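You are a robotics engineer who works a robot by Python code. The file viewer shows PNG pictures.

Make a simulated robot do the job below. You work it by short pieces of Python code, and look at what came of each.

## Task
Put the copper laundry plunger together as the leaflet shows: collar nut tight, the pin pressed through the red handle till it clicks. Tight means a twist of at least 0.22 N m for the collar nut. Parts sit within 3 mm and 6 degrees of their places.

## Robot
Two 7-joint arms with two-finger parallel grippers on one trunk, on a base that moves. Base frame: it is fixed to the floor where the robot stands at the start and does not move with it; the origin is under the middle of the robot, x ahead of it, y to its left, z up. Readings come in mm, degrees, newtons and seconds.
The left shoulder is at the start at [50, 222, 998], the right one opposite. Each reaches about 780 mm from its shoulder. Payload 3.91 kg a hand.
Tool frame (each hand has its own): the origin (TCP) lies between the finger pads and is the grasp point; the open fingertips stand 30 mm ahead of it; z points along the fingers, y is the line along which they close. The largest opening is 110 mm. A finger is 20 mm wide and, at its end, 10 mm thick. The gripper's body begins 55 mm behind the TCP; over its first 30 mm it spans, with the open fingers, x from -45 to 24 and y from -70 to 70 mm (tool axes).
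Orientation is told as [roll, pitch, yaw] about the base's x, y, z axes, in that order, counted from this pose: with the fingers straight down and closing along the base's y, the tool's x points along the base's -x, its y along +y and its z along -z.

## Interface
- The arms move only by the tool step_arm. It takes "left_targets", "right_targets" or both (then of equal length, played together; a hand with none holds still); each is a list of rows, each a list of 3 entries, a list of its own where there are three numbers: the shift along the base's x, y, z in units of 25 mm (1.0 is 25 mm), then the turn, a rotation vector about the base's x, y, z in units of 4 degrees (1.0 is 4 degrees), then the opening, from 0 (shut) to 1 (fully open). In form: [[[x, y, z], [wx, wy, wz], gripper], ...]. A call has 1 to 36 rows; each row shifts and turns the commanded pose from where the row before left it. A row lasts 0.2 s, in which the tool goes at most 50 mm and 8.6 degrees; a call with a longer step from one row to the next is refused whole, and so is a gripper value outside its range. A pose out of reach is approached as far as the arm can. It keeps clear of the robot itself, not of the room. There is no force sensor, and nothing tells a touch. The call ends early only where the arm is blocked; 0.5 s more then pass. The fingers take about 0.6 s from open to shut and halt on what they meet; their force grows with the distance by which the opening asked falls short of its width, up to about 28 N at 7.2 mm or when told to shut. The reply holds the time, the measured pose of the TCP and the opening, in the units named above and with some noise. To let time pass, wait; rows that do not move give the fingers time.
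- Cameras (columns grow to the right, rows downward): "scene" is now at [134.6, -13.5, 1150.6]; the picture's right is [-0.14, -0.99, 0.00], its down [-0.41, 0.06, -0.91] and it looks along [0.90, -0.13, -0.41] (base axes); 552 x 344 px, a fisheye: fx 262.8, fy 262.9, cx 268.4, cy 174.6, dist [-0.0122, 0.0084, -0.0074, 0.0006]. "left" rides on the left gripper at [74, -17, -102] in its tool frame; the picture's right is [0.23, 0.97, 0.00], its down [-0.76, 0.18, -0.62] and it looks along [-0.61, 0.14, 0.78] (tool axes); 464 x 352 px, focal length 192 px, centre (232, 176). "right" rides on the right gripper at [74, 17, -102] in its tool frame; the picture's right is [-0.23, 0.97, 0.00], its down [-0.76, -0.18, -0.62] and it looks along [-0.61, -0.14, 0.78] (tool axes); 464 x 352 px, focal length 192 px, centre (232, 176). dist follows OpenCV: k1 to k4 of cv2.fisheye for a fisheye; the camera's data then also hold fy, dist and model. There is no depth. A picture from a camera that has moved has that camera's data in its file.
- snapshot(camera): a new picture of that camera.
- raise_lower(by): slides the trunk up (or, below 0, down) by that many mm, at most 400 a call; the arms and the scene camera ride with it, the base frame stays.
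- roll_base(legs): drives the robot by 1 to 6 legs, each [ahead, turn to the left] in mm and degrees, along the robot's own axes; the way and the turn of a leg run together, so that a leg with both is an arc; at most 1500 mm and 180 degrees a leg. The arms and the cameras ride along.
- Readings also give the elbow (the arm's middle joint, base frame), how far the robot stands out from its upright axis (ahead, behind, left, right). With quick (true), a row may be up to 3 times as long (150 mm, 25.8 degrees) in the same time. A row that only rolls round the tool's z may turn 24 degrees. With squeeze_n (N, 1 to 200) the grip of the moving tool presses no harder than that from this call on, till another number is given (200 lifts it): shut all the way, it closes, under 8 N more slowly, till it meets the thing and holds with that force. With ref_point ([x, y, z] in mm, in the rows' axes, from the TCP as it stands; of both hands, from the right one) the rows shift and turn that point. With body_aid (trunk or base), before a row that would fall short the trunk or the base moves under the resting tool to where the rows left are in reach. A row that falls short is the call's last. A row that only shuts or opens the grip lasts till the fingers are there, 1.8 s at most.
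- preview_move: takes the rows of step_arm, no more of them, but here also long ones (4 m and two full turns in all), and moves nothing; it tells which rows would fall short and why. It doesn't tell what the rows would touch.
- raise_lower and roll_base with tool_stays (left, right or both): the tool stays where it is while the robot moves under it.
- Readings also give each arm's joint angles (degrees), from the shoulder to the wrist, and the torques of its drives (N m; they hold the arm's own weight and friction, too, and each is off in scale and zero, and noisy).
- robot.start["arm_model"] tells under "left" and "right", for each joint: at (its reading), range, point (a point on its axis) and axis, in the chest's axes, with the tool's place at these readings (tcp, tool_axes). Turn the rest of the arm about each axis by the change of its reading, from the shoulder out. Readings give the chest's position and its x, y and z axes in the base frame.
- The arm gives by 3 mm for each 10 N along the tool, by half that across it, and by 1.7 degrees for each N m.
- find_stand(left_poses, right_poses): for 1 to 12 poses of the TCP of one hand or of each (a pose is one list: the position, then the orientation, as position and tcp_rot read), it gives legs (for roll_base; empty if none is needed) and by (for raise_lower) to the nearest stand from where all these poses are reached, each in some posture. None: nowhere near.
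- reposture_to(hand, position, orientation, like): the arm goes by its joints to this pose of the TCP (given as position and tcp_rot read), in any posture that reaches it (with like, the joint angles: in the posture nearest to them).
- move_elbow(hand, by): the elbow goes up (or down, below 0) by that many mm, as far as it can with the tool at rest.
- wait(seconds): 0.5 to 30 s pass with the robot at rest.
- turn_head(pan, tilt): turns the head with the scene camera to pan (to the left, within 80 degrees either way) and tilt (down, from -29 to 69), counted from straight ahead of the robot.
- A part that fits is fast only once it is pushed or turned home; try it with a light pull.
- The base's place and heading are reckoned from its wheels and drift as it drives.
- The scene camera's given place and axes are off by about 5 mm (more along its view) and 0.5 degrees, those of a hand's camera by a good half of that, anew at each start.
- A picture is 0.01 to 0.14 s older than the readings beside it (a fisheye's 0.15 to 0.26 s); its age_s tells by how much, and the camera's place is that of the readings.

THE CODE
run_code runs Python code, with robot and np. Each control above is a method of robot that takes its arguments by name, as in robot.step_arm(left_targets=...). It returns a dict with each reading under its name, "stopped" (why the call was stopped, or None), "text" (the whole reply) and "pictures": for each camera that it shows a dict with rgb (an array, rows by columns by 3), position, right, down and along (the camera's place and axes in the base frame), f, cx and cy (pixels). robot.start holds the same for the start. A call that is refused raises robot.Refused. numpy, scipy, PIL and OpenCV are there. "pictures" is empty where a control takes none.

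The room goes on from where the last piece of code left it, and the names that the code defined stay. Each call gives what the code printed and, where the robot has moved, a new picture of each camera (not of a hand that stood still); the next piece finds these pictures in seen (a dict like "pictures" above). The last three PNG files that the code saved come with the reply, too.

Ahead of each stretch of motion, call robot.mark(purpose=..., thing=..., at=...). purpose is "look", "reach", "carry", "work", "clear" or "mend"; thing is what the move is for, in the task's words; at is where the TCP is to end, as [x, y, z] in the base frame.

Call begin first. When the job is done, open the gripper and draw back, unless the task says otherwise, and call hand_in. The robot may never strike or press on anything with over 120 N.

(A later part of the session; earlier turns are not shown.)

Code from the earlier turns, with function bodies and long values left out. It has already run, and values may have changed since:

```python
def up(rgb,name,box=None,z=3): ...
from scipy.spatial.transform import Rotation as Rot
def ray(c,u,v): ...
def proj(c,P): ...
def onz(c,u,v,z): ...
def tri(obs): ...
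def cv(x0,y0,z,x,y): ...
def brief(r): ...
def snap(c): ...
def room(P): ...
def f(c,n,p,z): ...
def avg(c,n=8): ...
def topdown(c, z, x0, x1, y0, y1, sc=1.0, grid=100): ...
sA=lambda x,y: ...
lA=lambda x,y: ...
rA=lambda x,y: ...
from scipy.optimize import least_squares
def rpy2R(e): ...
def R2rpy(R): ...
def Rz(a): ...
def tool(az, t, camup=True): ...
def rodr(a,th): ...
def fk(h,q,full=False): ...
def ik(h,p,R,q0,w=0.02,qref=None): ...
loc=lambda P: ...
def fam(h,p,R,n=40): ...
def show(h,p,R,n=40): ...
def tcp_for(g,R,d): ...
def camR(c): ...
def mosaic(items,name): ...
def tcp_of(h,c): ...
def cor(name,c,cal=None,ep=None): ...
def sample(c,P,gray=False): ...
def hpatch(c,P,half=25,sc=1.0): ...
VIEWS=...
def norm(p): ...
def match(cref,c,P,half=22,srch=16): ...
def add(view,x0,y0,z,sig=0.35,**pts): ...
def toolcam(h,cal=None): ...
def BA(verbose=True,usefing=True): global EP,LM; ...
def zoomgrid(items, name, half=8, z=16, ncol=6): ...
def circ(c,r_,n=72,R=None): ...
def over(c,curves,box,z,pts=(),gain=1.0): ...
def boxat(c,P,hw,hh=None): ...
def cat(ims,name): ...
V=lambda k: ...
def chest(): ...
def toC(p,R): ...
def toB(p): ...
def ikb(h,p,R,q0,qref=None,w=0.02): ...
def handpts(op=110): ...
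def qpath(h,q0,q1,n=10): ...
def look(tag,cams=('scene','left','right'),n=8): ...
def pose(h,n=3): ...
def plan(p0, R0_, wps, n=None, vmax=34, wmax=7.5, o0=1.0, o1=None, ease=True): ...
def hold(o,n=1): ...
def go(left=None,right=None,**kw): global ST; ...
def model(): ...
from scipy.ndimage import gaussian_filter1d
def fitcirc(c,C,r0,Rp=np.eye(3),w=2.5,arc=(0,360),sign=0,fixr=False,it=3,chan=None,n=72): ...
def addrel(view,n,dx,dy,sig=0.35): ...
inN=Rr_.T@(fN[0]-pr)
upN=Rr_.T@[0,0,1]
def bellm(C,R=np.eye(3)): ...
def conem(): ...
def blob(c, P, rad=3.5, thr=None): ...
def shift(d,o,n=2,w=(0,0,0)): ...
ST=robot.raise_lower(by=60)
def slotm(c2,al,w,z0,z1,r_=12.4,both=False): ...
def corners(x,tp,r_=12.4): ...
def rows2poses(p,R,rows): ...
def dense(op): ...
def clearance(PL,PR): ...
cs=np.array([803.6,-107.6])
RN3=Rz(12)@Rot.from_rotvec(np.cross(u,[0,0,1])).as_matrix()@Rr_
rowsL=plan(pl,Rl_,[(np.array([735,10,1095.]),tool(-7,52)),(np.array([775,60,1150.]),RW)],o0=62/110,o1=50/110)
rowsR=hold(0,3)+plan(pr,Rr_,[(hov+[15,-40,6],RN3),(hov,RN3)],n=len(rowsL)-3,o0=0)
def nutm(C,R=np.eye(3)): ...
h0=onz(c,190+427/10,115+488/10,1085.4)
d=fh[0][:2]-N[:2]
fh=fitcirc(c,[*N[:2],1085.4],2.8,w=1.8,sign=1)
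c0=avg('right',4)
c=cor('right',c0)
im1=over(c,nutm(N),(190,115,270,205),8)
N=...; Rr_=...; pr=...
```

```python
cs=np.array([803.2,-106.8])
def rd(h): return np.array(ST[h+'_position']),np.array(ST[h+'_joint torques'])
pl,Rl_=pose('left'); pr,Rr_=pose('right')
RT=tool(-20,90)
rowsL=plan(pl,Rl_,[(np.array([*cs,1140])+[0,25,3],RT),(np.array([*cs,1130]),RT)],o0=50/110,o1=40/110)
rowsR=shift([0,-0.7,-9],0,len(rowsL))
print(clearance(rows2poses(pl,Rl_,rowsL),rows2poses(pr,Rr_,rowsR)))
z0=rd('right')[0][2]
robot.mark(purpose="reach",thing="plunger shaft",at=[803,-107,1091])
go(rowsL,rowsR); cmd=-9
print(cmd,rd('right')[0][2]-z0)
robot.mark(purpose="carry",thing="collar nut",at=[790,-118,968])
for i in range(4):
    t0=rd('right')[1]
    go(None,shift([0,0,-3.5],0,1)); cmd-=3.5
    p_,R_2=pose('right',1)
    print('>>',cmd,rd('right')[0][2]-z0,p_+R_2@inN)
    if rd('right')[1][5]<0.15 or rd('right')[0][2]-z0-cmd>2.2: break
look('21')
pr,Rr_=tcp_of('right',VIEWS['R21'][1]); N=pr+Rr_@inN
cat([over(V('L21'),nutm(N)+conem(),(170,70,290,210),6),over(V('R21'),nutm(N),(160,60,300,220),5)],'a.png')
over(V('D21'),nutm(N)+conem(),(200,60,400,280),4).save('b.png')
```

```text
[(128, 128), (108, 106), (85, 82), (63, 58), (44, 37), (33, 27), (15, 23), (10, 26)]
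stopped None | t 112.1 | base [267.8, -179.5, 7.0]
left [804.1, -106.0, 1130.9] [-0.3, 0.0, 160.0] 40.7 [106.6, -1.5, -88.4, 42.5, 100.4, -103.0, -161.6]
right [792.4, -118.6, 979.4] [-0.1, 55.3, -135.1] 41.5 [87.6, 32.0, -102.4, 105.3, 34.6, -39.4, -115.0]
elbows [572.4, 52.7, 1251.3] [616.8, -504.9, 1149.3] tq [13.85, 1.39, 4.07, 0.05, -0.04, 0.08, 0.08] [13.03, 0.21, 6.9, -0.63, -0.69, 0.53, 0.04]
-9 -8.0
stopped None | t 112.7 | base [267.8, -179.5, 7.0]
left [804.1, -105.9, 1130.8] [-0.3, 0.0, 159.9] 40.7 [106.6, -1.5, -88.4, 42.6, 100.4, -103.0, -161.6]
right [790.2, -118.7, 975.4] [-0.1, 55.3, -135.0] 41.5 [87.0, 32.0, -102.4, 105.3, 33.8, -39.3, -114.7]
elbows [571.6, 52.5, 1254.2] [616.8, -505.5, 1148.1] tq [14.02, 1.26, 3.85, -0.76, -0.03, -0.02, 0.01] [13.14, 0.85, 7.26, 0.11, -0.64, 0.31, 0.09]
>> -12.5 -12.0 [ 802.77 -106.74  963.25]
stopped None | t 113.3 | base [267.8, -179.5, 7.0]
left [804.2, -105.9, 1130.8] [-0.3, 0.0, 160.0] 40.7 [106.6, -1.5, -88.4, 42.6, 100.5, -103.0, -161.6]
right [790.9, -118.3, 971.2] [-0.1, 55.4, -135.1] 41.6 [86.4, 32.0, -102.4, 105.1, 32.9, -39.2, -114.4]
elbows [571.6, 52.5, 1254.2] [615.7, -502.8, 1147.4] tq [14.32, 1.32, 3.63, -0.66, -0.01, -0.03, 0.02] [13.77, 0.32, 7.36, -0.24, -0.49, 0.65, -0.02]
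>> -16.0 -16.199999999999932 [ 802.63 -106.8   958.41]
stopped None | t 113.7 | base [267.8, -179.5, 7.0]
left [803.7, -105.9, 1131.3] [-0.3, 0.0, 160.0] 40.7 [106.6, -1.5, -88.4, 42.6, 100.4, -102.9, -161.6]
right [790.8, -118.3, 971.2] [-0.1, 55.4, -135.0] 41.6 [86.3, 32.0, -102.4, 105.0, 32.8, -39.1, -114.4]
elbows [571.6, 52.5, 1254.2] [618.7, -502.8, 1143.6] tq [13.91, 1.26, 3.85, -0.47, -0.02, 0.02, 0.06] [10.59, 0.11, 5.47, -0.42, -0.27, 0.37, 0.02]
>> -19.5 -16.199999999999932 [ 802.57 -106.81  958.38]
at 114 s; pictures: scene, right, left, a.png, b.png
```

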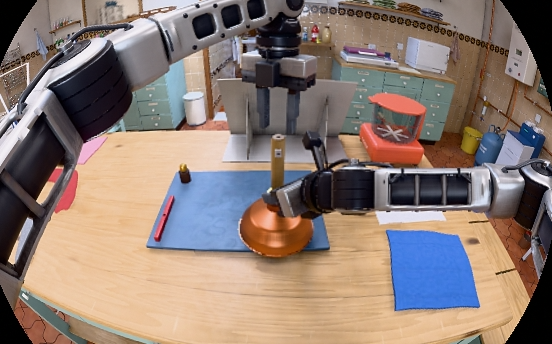

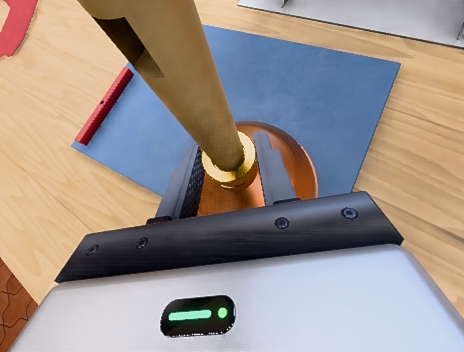

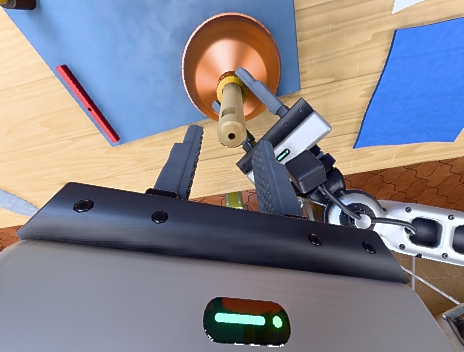

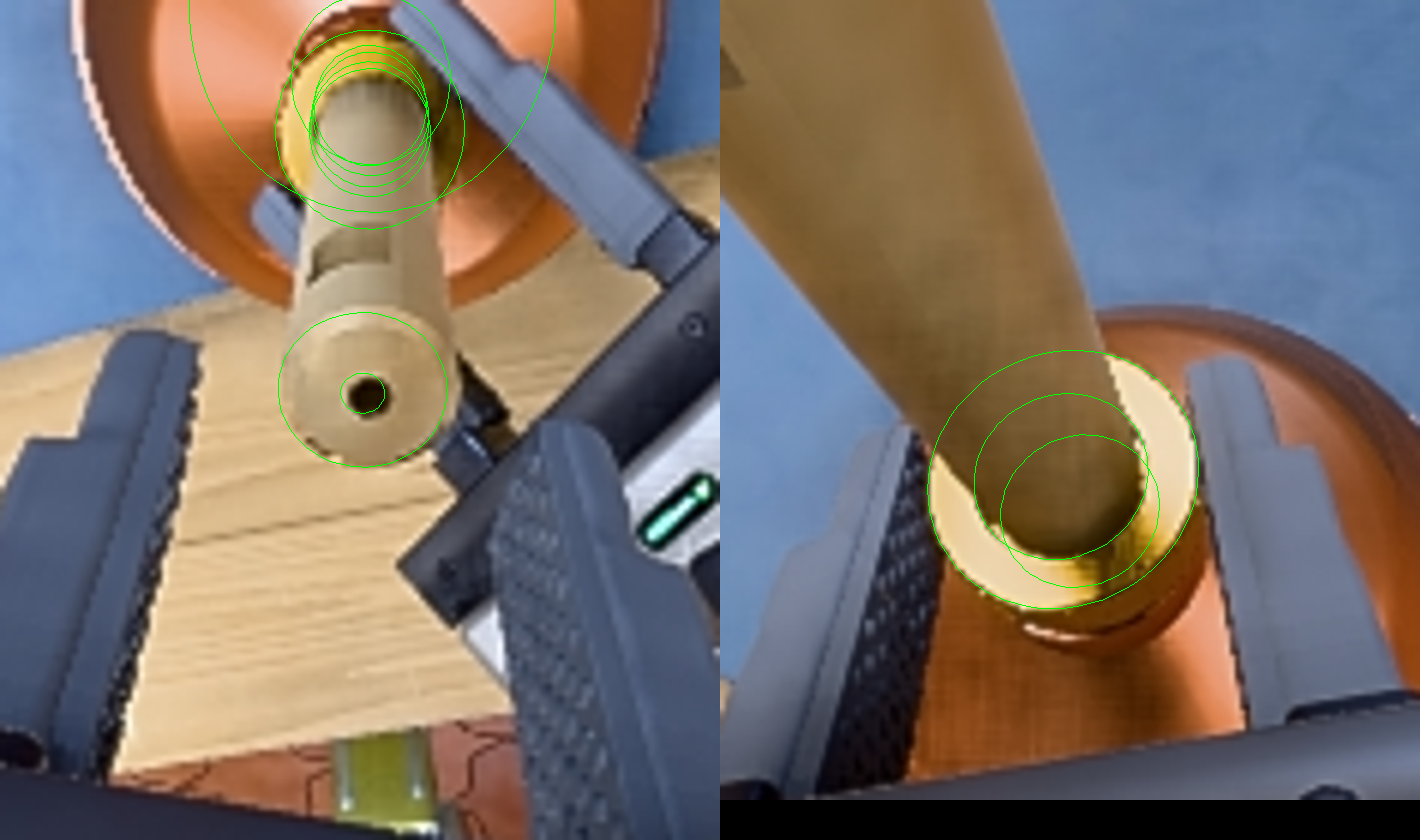

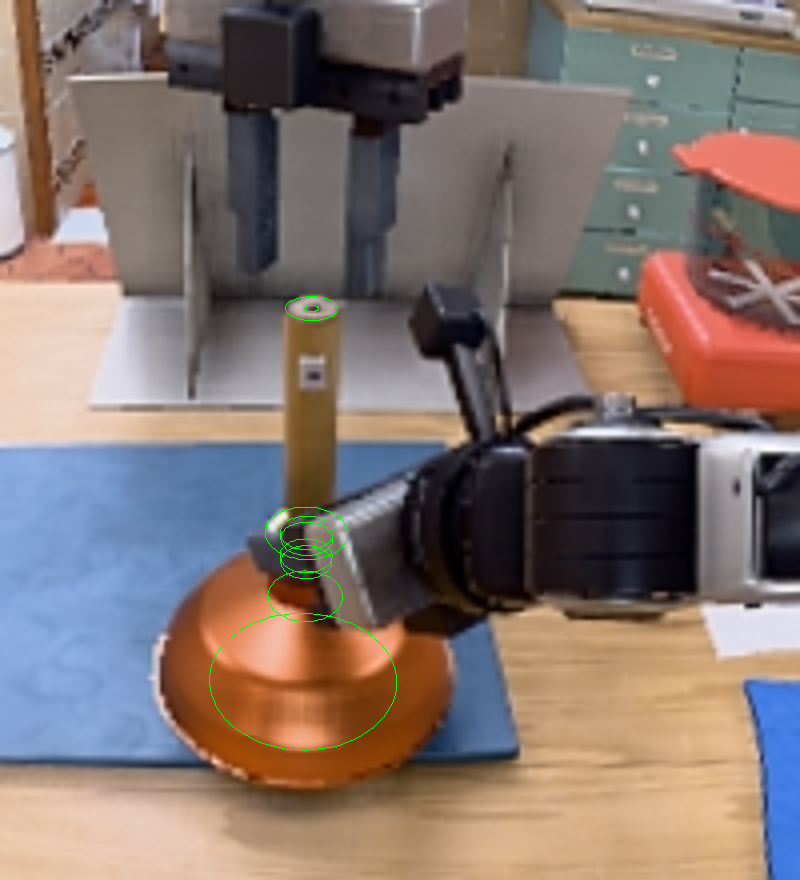

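```python
c=V('L21'); pl,Rl_=tcp_of('left',VIEWS['L21'][1])
fh=fitcirc(c,onz(c,170+367/6,70+397/6,1085.4),3,w=1.2,sign=1); print(fh,pl,R2rpy(Rl_))
d=fh[0][:2]-pl[:2]; print(d)
fix=np.degrees(Rot.from_matrix(tool(-21,90)@Rl_.T).as_rotvec())
robot.mark(purpose="reach",thing="plunger shaft",at=[803,-107,1091])
go(shift([*d,-14],38/110,2,fix)+shift([0,0,1091-pl[2]+14],38/110,3))
look('22',('left',),4)
pl,Rl_=tcp_of('left',VIEWS['L22'][1]); c=V('L22')
fh=fitcirc(c,[*fh[0][:2],1085.4],3,w=2,sign=1); print(fh,pl,R2rpy(Rl_),'in tool',Rl_.T@(fh[0]-pl))
over(c,[circ(fh[0],3),circ(fh[0]-[0,0,2],12.3)],(170,110,290,230),7).save('a.png')
```

```text
(array([ 802.39, -107.73, 1085.4 ]), np.float64(2.949749521860642), np.float64(0.08319789458198976)) [ 803.09 -105.83 1130.37] [ -0.17   0.13 159.92]
[-0.7 -1.9]
stopped None | t 115.1 | base [267.8, -179.5, 7.0]
left [804.7, -106.9, 1090.9] [-0.1, 0.0, 159.2] 38.0 [102.4, 0.6, -88.9, 48.0, 98.3, -99.3, -159.7]
right [790.9, -118.3, 971.2] [-0.1, 55.5, -135.2] 41.5 [86.2, 32.0, -102.4, 105.0, 32.7, -39.1, -114.3]
elbows [577.9, 64.6, 1231.8] [618.7, -502.8, 1143.6] tq [14.01, 0.27, 4.29, -0.72, -0.05, 0.02, -0.04] [10.76, 0.12, 4.61, -0.26, -0.23, 0.15, -0.01]
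(array([ 801.52, -107.01, 1085.4 ]), np.float64(2.9627908910406626), np.float64(0.05892756271563621)) [ 802.83 -106.47 1091.41] [ -0.22   0.18 159.15] in tool [-1.05  0.99  6.  ]
at 115 s; pictures: scene, left, a.png
```

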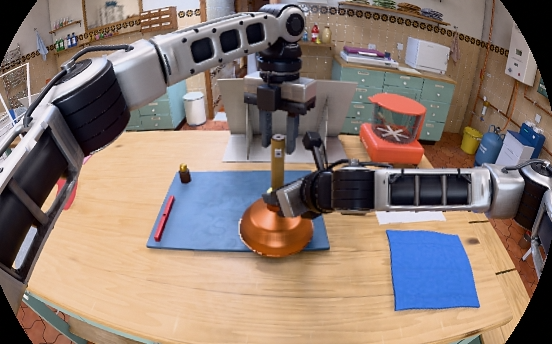

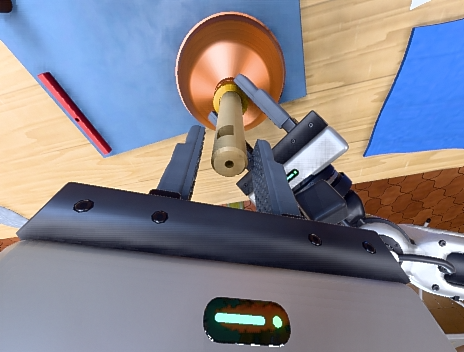

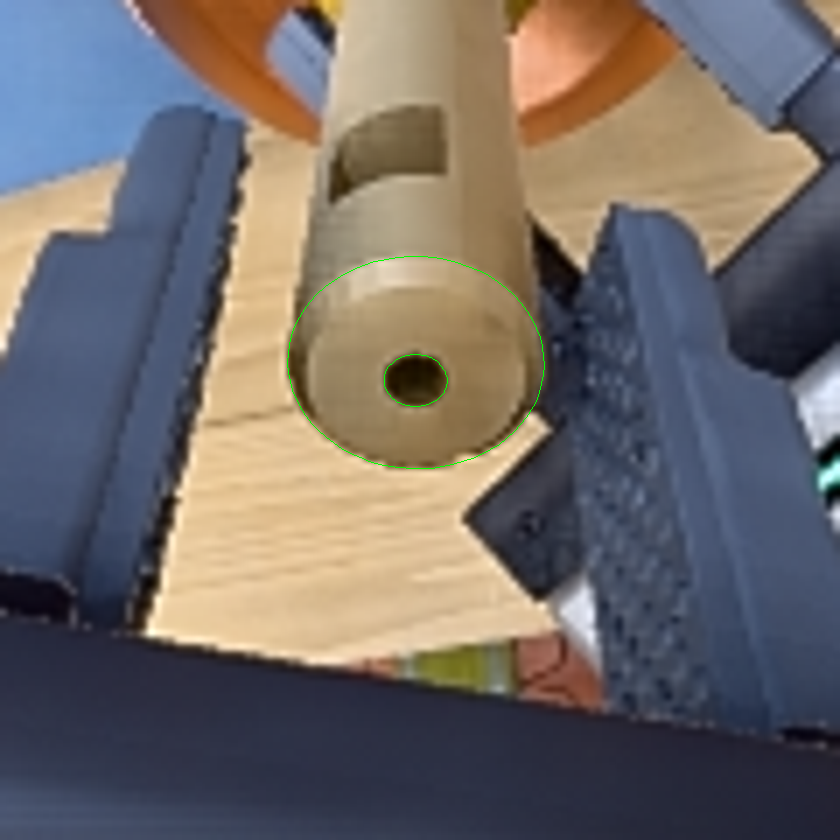

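```python
go(shift([-0.9,-0.7,0],38/110,1)+hold(0,1),squeeze_n=15)
look('23',('left','right'),6)
def roll(deg,o=0,step=20):
    n=int(np.ceil(abs(deg)/step)); return [[[0,0,0],[0,0,deg/n/4],float(o)] for _ in range(n)]
print(robot.preview_move(left_targets=roll(325))['text'])
robot.mark(purpose="work",thing="collar nut",at=[803,-107,1091])
go(roll(180,step=18))
look('24',('left','right'),6)
for k in('23','24'):
    p_,R_2=tcp_of('right',VIEWS['R'+k][1]); print(k,p_+R_2@inN, tcp_of('left',VIEWS['L'+k][1])[0])
mosaic([(VIEWS['R23'][1]['rgb'],(70,0,290,220),3),(VIEWS['R24'][1]['rgb'],(70,0,290,220),3)],'a.png')
mosaic([(VIEWS['L23'][1]['rgb'],(170,60,290,200),5),(VIEWS['L24'][1]['rgb'],(170,60,290,200),5)],'b.png')
```

```text
stopped None | t 116.2 | base [267.8, -179.5, 7.0]
left [803.3, -106.7, 1091.6] [-0.1, -0.3, 159.3] 24.5 [102.4, 0.5, -88.7, 48.0, 98.4, -99.6, -159.5]
right [790.9, -118.4, 971.2] [-0.2, 55.5, -135.2] 41.5 [86.2, 32.1, -102.4, 105.1, 32.6, -39.0, -114.3]
elbows [577.9, 64.6, 1231.8] [618.7, -502.8, 1143.6] tq [14.54, -0.92, 4.77, -0.25, 0.3, 0.24, 0.02] [10.72, 0.25, 5.03, -0.31, -0.2, 0.24, -0.01]
every row is in reach
stopped None | t 118.8 | base [267.8, -179.5, 7.0]
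left [801.5, -106.9, 1092.3] [0.1, -0.1, -20.7] 24.8 [105.8, 1.0, -96.5, 49.1, 105.9, -95.7, 20.3]
right [789.2, -118.7, 971.5] [-0.1, 55.6, -134.8] 41.5 [86.0, 32.1, -102.3, 105.3, 32.3, -39.0, -114.2]
elbows [573.7, 69.0, 1245.3] [616.3, -506.4, 1146.3] tq [12.9, -0.18, 4.36, -0.41, 0.4, 0.01, 0.23] [11.56, 1.08, 5.36, -1.6, -0.43, -0.22, 0.06]
23 [ 803.99 -106.72  958.46] [ 801.65 -106.92 1091.72]
24 [ 800.39 -104.36  958.53] [ 801.48 -108.88 1090.38]
at 119 s; pictures: scene, left, a.png, b.png
```

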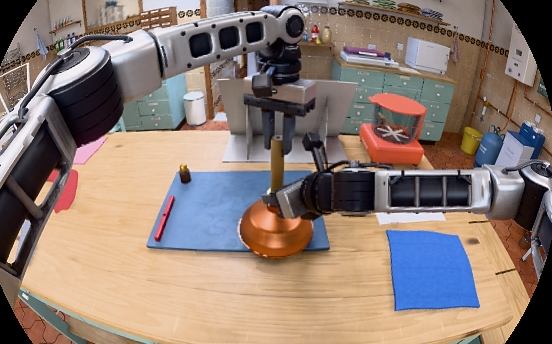

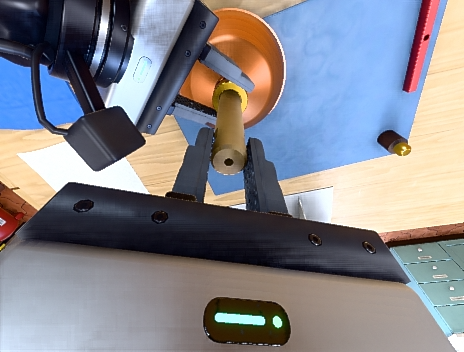

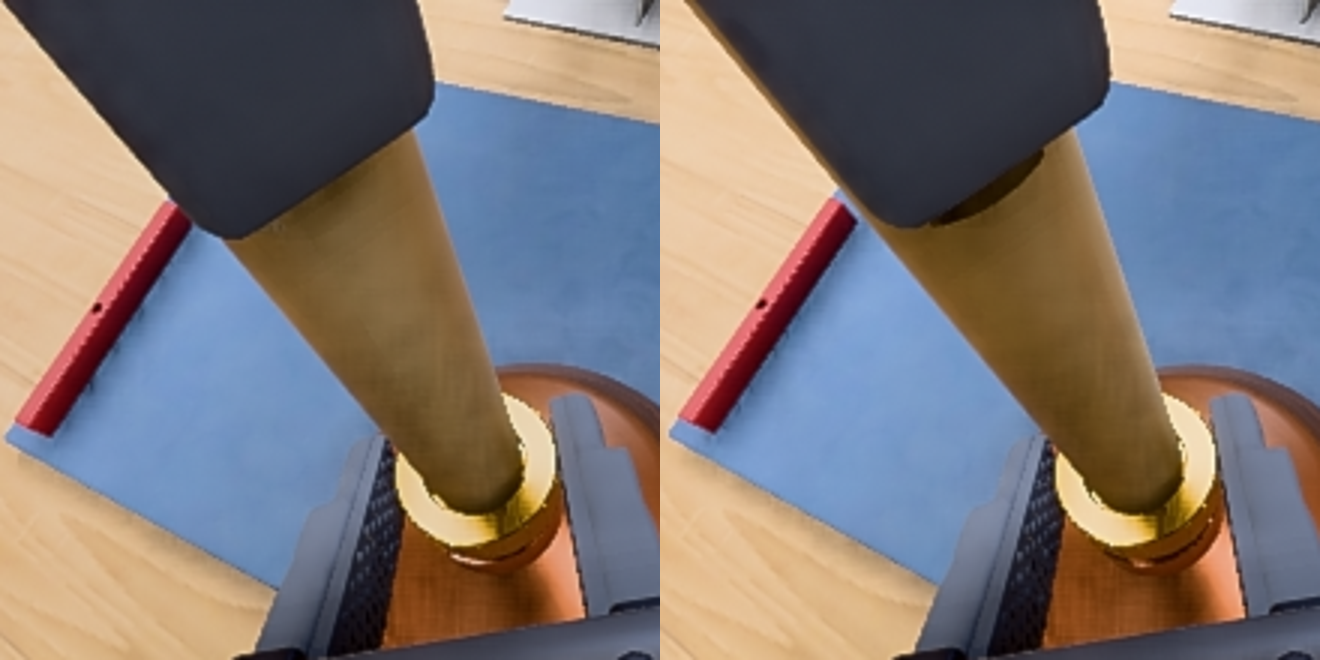

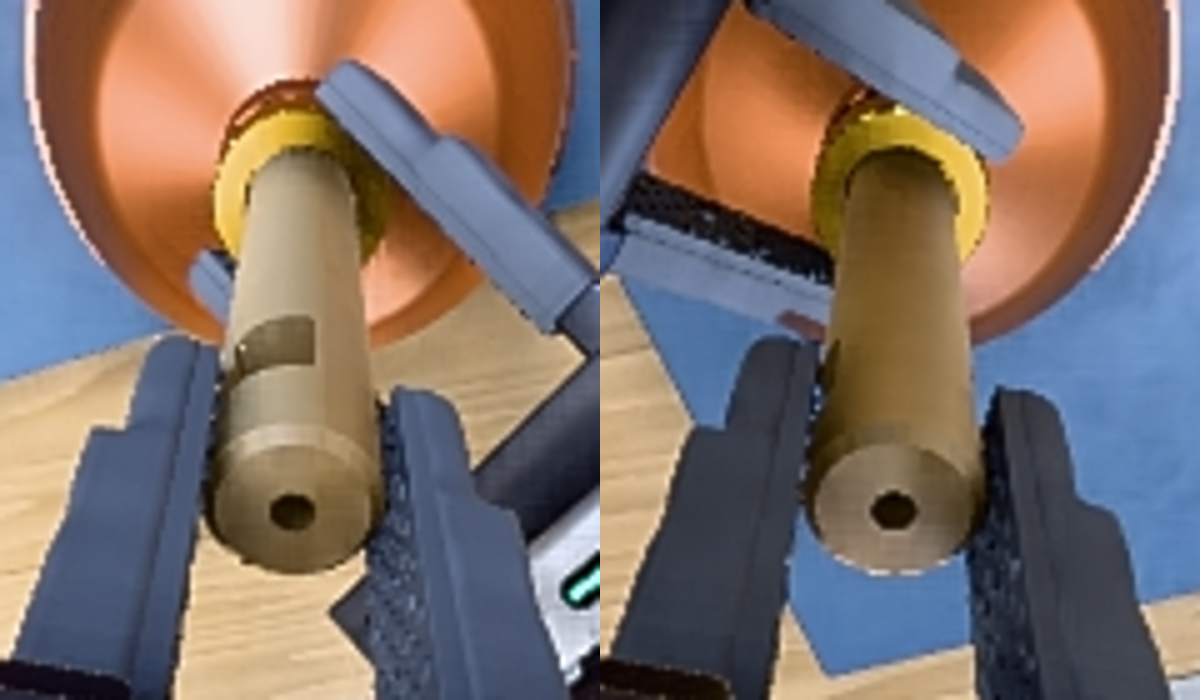

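```python
def gam(rgb,g_=1.6): return (255*(rgb/255.)**(1/g_)).astype(np.uint8)
mosaic([(gam(VIEWS[k][1]['rgb']),(200,150,270,205),7) for k in('R21','R23','R24')],'a.png')
look('24',('scene',))
mosaic([(gam(VIEWS[k][1]['rgb']),(230,120,330,265),6) for k in('D21','D24')],'b.png')
mosaic([(gam(VIEWS[k][1]['rgb']),(200,65,260,115),10) for k in('L23','L24')],'c.png')
```

```text
at 119 s; pictures: a.png, b.png, c.png
```

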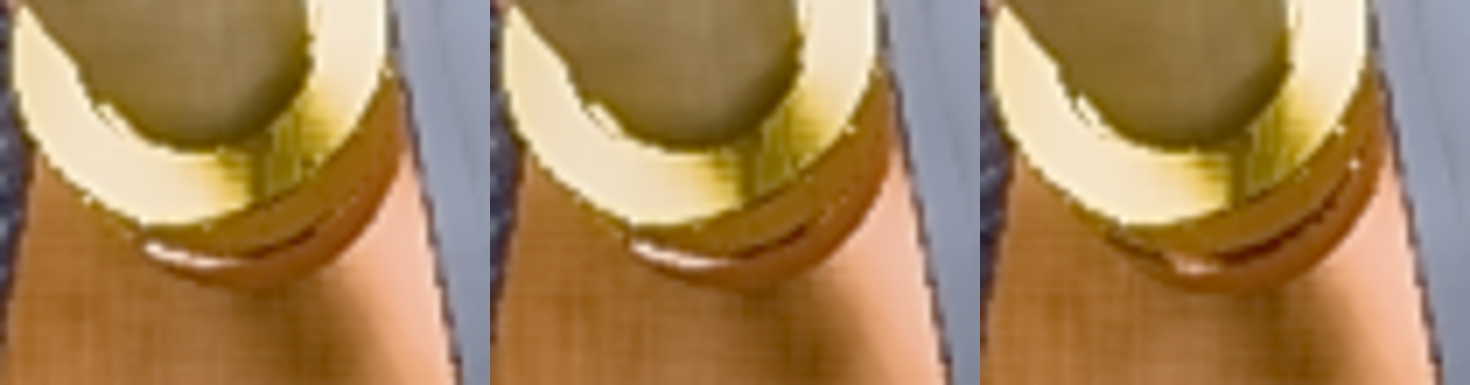

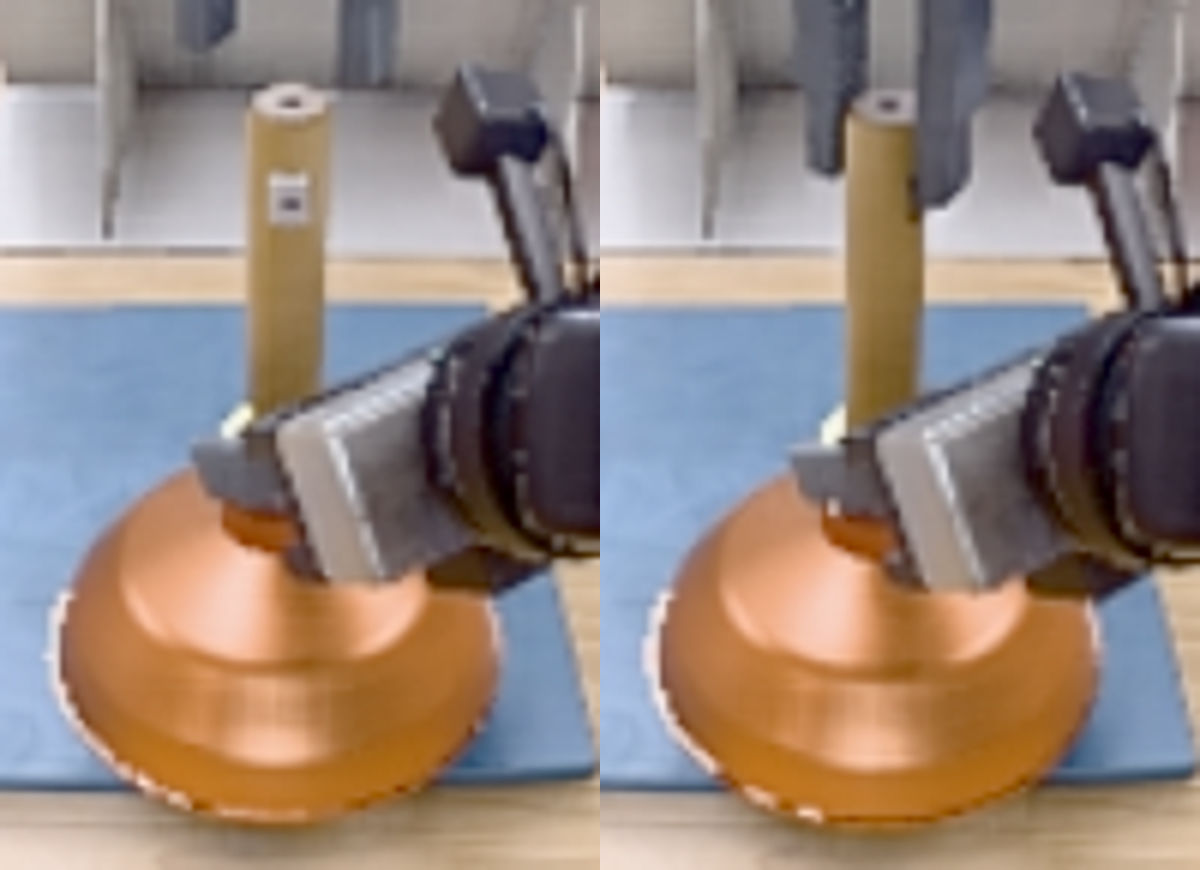

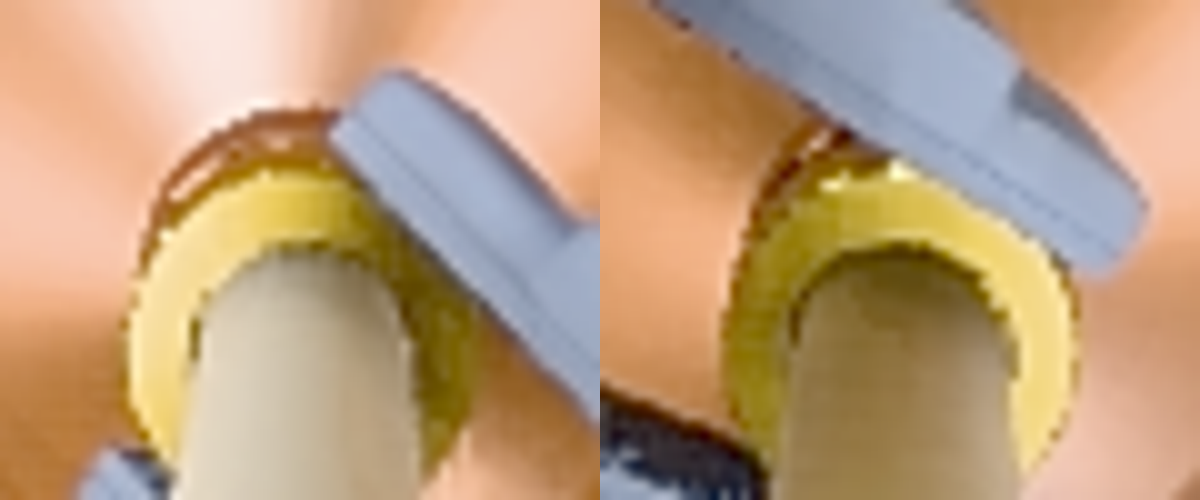

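```python
go(hold(0,2)+shift([0,0,6.5],0,2),hold(0,2)+shift([0,0,4],0,2),squeeze_n=200)
look('25',('left','right'),6)
go(roll(144,step=18))
look('26',n=6)
for k in('25','26'):
    p_,R_2=tcp_of('right',VIEWS['R'+k][1]); print(k,p_+R_2@inN, tcp_of('left',VIEWS['L'+k][1])[0])
mosaic([(gam(VIEWS['R25'][1]['rgb']),(70,0,290,220),3),(gam(VIEWS['R26'][1]['rgb']),(70,0,290,220),3)],'a.png')
mosaic([(VIEWS['L25'][1]['rgb'],(170,60,290,200),5),(VIEWS['L26'][1]['rgb'],(170,60,290,200),5)],'b.png')
```

```text
stopped None | t 120.0 | base [267.9, -179.5, 7.0]
left [803.8, -107.8, 1093.4] [0.3, -0.2, -20.9] 24.7 [106.1, 0.7, -96.3, 48.7, 105.7, -96.0, 20.1]
right [792.7, -119.5, 972.4] [0.3, 55.4, -134.8] 41.5 [86.6, 32.0, -102.4, 105.2, 33.1, -39.3, -114.5]
elbows [573.8, 62.8, 1246.2] [619.8, -504.4, 1148.5] tq [17.6, 0.54, 6.33, -1.52, 0.36, -0.29, 0.03] [13.35, -0.03, 6.62, -1.02, -0.35, 0.16, 0.08]
stopped None | t 122.1 | base [267.9, -179.5, 7.0]
left [802.7, -108.9, 1094.9] [-0.3, 0.1, 123.2] 24.7 [111.0, -0.3, -106.9, 48.6, 116.4, -91.7, 162.4]
right [793.2, -119.9, 972.3] [-0.5, 55.5, -135.3] 41.5 [87.0, 32.1, -102.4, 105.2, 33.7, -39.0, -114.7]
elbows [565.2, 57.9, 1268.9] [616.9, -503.9, 1145.0] tq [18.19, 2.01, 5.67, -3.44, 0.2, 0.06, 0.09] [12.06, 0.39, 6.23, 0.21, -0.42, 0.15, -0.01]
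25 [ 802.37 -106.76  960.59] [ 802.61 -108.25 1094.67]
26 [ 803.58 -106.76  961.99] [ 802.17 -107.44 1094.88]
at 122 s; pictures: scene, left, a.png, b.png
```

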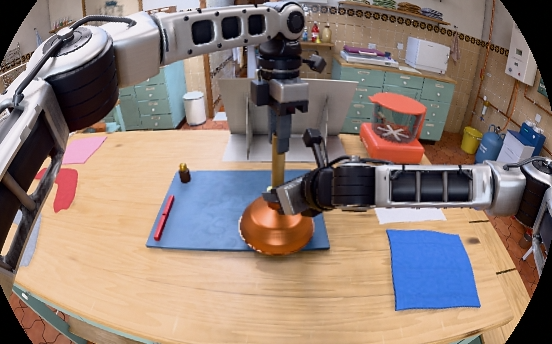

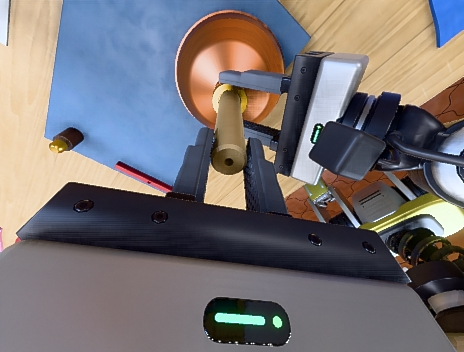

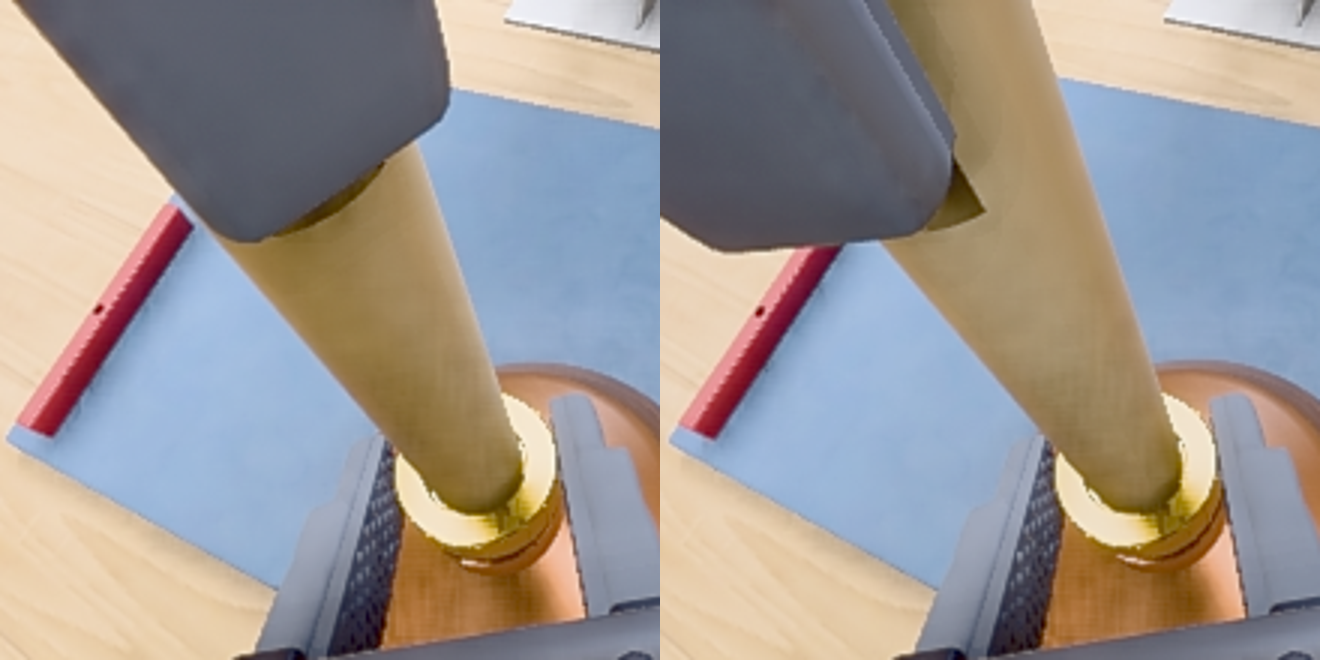

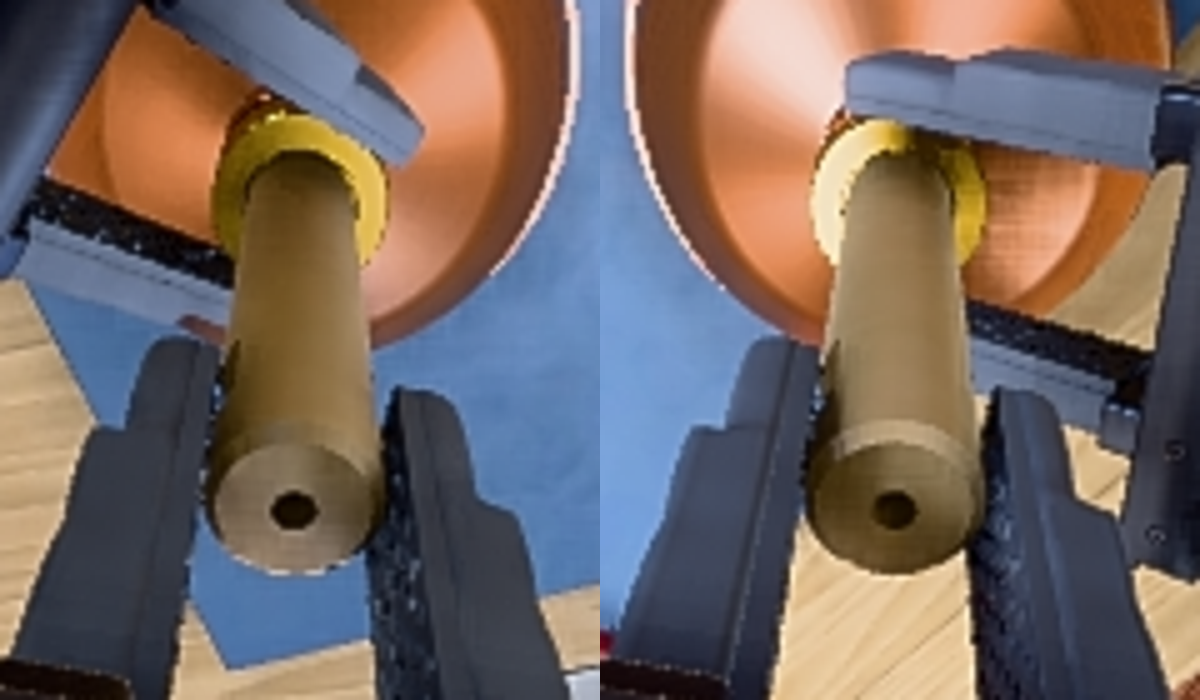

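```python
TCR=toolcam('right'); TCL=toolcam('left')
def tcimg(h,k): c=toolcam(h); c['rgb']=VIEWS[k][1]['rgb']; return c
exN=np.cross([0,1,0],upN); exN/=np.linalg.norm(exN); eyN=np.cross(upN,exN); FN=np.stack([exN,eyN,upN],1)
def sil(c,A,B,r_,hs):
    # silhouette points of the cylinder A->B (param hs in mm), for both sides
    a=(B-A)/np.linalg.norm(B-A); out=[]
    v=c['position']-A; v=v-a*(v@a); D=np.linalg.norm(v); e1=v/D; e2=np.cross(a,e1); ca=r_/D; sa=np.sqrt(1-ca*ca)
    for sg in(-1,1):
        n=e1*ca+sg*sa*e2; out.append((A+np.outer(hs,a)+r_*n,n))
    return out
def fitshaft(c,A,B,hs,r_=12.3,chan=(1,0,-1),it=4,fixA=False):
    A=np.array(A,float);B=np.array(B,float); w=3.0
    for k in range(it):
        pts=[]
        for (P,n),hh in zip(sil(c,A,B,r_,hs),(0,1)):
            d=np.arange(-w,w+1e-6,0.05); Q=P[:,None,:]+d[None,:,None]*n
            I=gaussian_filter1d(sample(c,Q),3,axis=1); m=np.linalg.norm(np.gradient(I,axis=1),axis=2); j=np.nan_to_num(m).argmax(1)
            pts.append(Q[np.arange(len(P)),j])
        rays=np.concatenate(pts)-c['position']; rays/=np.linalg.norm(rays,axis=1)[:,None]
        a=(B-A)/np.linalg.norm(B-A); u1=np.cross(a,[0.1,1,0.2]);u1/=np.linalg.norm(u1);u2=np.cross(a,u1)
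        def res(x):
            A2=A+x[0]*u1+x[1]*u2;B2=B+x[2]*u1+x[3]*u2;aa=(B2-A2)/np.linalg.norm(B2-A2); nn=np.cross(rays,aa); nn/=np.linalg.norm(nn,axis=1)[:,None]
            return np.r_[np.abs(nn@(A2-c['position']))-r_,x[:2]*(3 if fixA else 0.02),x[2:]*0.01]
        o=least_squares(res,np.zeros(4),loss='soft_l1',f_scale=0.1); x=o.x
        A=A+x[0]*u1+x[1]*u2;B=B+x[2]*u1+x[3]*u2; w=max(1,w*.6)
    return A,B,np.median(np.abs(o.fun))
def oncyl(c,u,v,A,B,r_=12.3):
    o,d=ray(c,u,v);a=(B-A)/np.linalg.norm(B-A); dp=d-a*(d@a); op=(o-A)-a*((o-A)@a)
    t=(-(dp@op)-np.sqrt((dp@op)**2-(dp@dp)*(op@op-r_**2)))/(dp@dp); P=o+t*d; q=P-A; h=q@a; q=q-a*h
    return h,np.degrees(np.arctan2(q@eyN,q@exN))
ims=[]
for k,uv in(('R21',(163.5,77.5)),('R26',(178.7,70.3))):
    c=tcimg('right',k); A,B,e=fitshaft(c,inN,inN+upN*100,np.linspace(25,85,25),fixA=True)
    print(k,FN.T@(A-inN),FN.T@(B-inN),e,oncyl(c,*uv,A,B))
    ims.append(over(c,[P for P,n in sil(c,A,B,12.3,np.linspace(0,100,5))],(130,40,210,100),9,gain=1.8))
cat(ims,'a.png')
```

```text
R21 [ 0.03 -0.   -0.  ] [  0.36  -0.27 100.  ] 0.04839455577931506 (np.float64(91.30358762607683), np.float64(-5.632569495528296))
R26 [ 0.04 -0.04 -0.  ] [  1.22  -0.19 100.  ] 0.058132352151476496 (np.float64(92.54105499847938), np.float64(19.289424219225747))
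at 122 s; pictures: a.png
```

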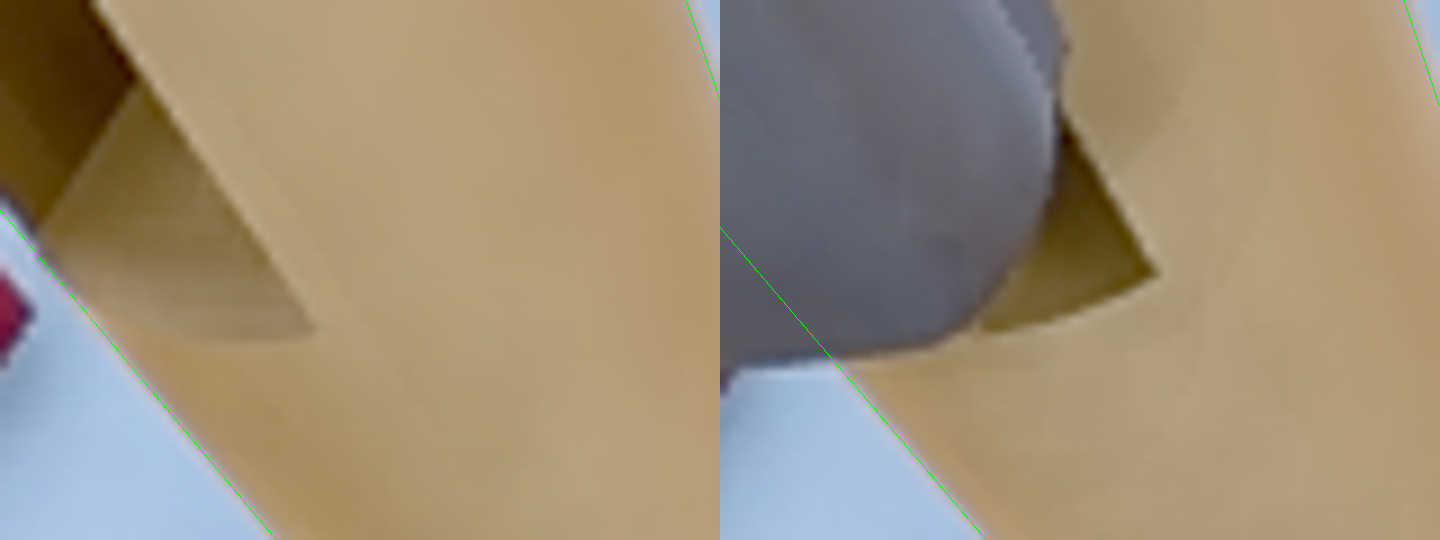

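```python
for k,uv in(('R21',(165.1,76.6)),('R26',(178.9,70.3))):
    c=tcimg('right',k); A,B,e=fitshaft(c,inN,inN+upN*100,np.linspace(25,85,25),fixA=True); print(k,oncyl(c,*uv,A,B))
OP=37/110
def back(deg):
    return hold(OP,1)+roll(-deg,OP,23.5)
rowsL=back(322)
rowsR=shift([0,0,7],0,2)
robot.mark(purpose="work",thing="collar nut",at=[803,-107,1096])
go(rowsL,rowsR)
look('27',n=6)
p_,R_2=tcp_of('right',VIEWS['R27'][1]); print(p_+R_2@inN, R_2@upN)
pl,Rl_=tcp_of('left',VIEWS['L27'][1]); c=V('L27')
fh=fitcirc(c,[*cs,1090],3,w=2.8,sign=1); print(fh,pl,R2rpy(Rl_),'in tool',Rl_.T@(fh[0]-pl))
c2=tcimg('right','R27'); A,B,e=fitshaft(c2,inN,inN+upN*100,np.linspace(25,85,25),fixA=True); print(FN.T@(B-inN))
cat([over(c,[circ(fh[0],3),circ(fh[0]-[0,0,2],12.3)],(170,110,290,230),5),over(c2,[P for P,n in sil(c2,A,B,12.3,np.linspace(0,100,5))],(110,0,210,100),8,gain=1.8)],'a.png')
mosaic([(gam(VIEWS[k][1]['rgb']),(230,120,330,265),6) for k in('D21','D27')],'b.png')
```

```text
R21 (np.float64(91.49619135300601), np.float64(-2.745718528966819))
R26 (np.float64(92.50940992655255), np.float64(19.51933038281436))
stopped None | t 125.6 | base [267.8, -179.5, 7.0]
left [803.5, -107.7, 1098.0] [0.0, -0.2, 161.0] 36.7 [103.8, 0.4, -89.7, 47.5, 100.1, -99.7, -157.9]
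right [793.0, -118.8, 978.8] [-0.1, 55.1, -135.1] 41.5 [88.1, 32.0, -102.5, 105.4, 35.3, -39.5, -115.3]
elbows [575.8, 63.8, 1236.7] [621.2, -503.6, 1152.8] tq [13.64, 1.31, 4.65, -0.53, 0.01, 0.04, 0.05] [15.95, 0.67, 9.76, -0.3, -1.23, 0.97, 0.04]
[ 803.93 -106.45  966.  ] [0.01 0.01 1.  ]
(array([ 805.74, -106.99, 1090.  ]), np.float64(3.503004316542907), np.float64(0.27402485082871175)) [ 800.32 -108.24 1097.71] [ -0.06  -0.18 161.14] in tool [ 4.75 -2.93  7.7 ]
[  2.1   -0.16 100.01]
at 126 s; pictures: scene, right, left, a.png, b.png
```

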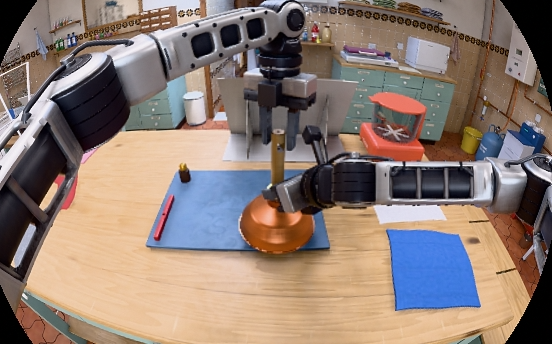

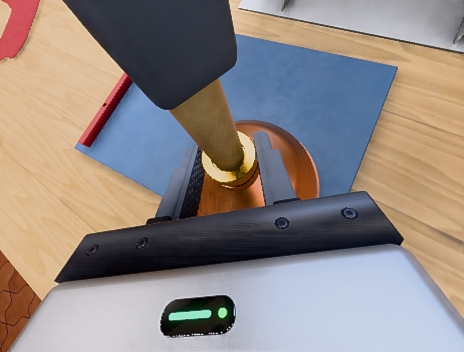

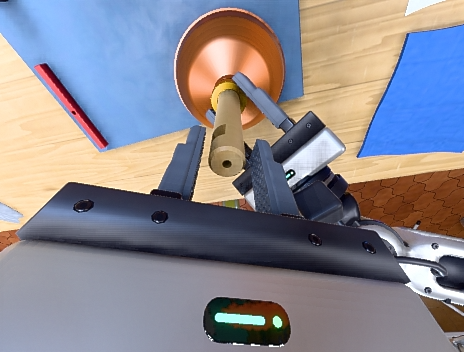

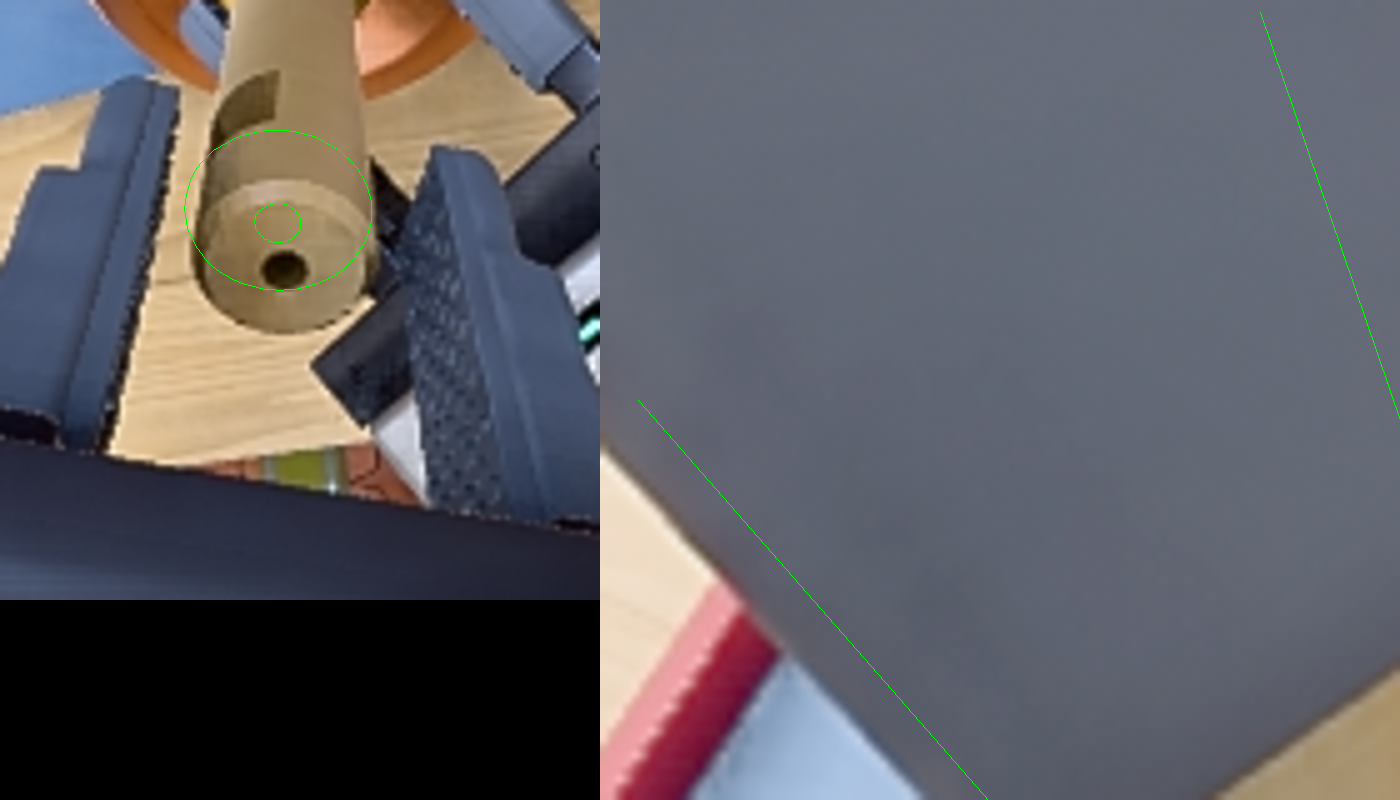

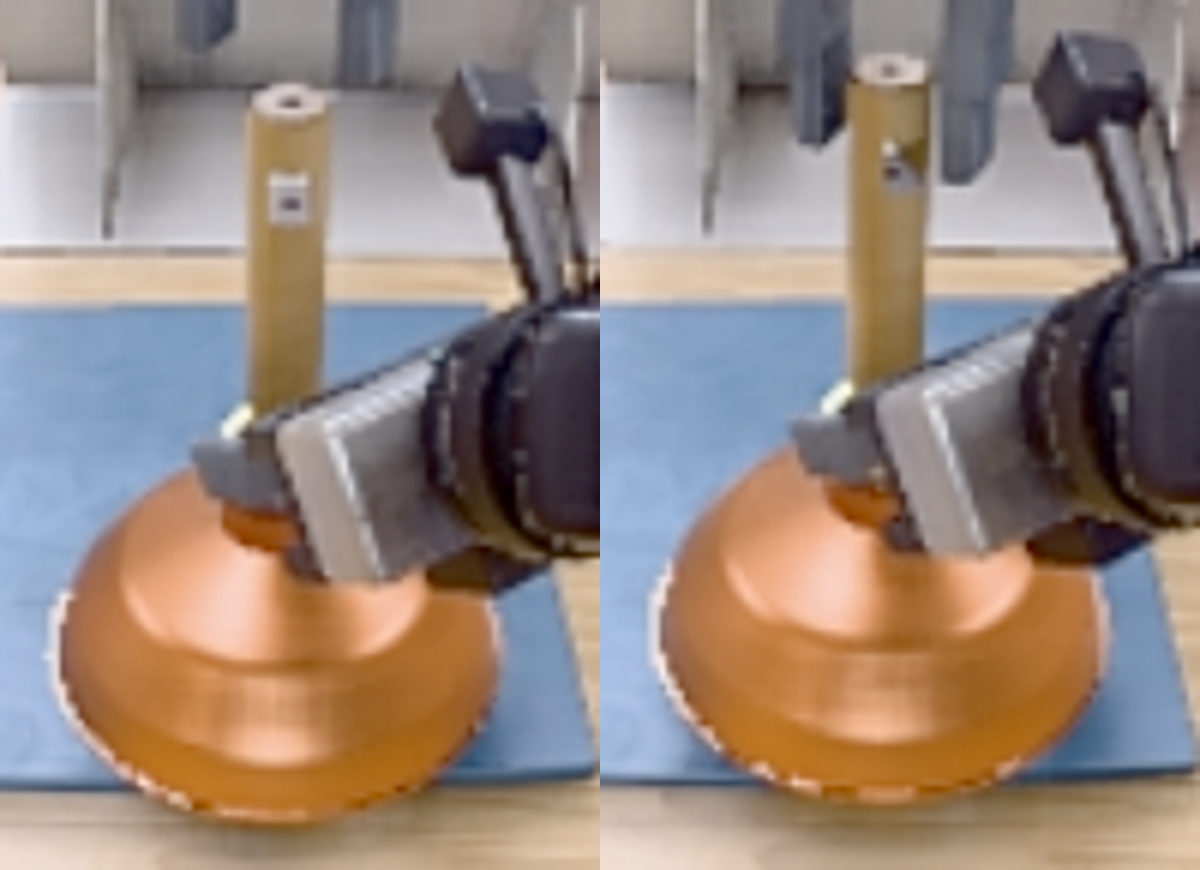

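```python
def shaftL(k):
    # hole centre and slot azimuth seen from the left hand
    c=tcimg('left',k); P=onz(dict(c),228,163,5.0); f_=fitcirc(c,P,3,w=2.0,sign=1); return f_[0]
go(hold(0,1),squeeze_n=22)
look('28',('left','right'),6)
rowsL=roll(322,0,22); go(rowsL,shift([0,0,-1.7],0,len(rowsL)))
look('29',n=6)
print(shaftL('L28'),shaftL('L29'))
mosaic([(gam(VIEWS['R28'][1]['rgb']),(70,0,290,220),3),(gam(VIEWS['R29'][1]['rgb']),(70,0,290,220),3)],'a.png')
mosaic([(VIEWS['L28'][1]['rgb'],(170,60,290,200),5),(VIEWS['L29'][1]['rgb'],(170,60,290,200),5)],'b.png')
mosaic([(gam(VIEWS[k][1]['rgb']),(200,150,270,205),7) for k in('R21','R28','R29')],'c.png')
```

```text
stopped None | t 126.7 | base [267.8, -179.5, 7.0]
left [803.4, -107.3, 1098.0] [-0.2, -0.1, 161.1] 24.8 [103.8, 0.4, -89.8, 47.7, 99.9, -99.7, -157.8]
right [792.7, -118.9, 978.8] [-0.1, 55.0, -134.9] 41.5 [88.1, 32.0, -102.6, 105.4, 35.3, -39.5, -115.3]
elbows [575.8, 63.8, 1236.7] [621.2, -503.6, 1152.8] tq [14.42, 0.76, 4.58, -0.45, 0.26, -0.06, 0.05] [16.27, -0.05, 9.41, -0.43, -1.17, 0.91, 0.11]
stopped None | t 130.3 | base [267.8, -179.5, 7.0]
left [803.8, -107.5, 1098.2] [-0.4, 0.0, 123.3] 24.8 [111.2, -0.4, -107.4, 48.6, 116.8, -91.5, 162.3]
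right [792.3, -119.1, 975.9] [-0.4, 55.1, -135.1] 41.5 [87.4, 32.0, -102.6, 105.2, 34.5, -39.2, -115.0]
elbows [567.4, 62.5, 1270.1] [617.5, -502.8, 1149.5] tq [14.85, 1.51, 4.6, -1.77, 0.41, -0.26, 0.1] [15.73, 1.02, 9.44, -0.59, -1.23, 0.69, 0.09]
[-0.75  0.48  5.  ] [-0.57  0.54  5.  ]
at 130 s; pictures: scene, left, a.png, b.png, c.png
```

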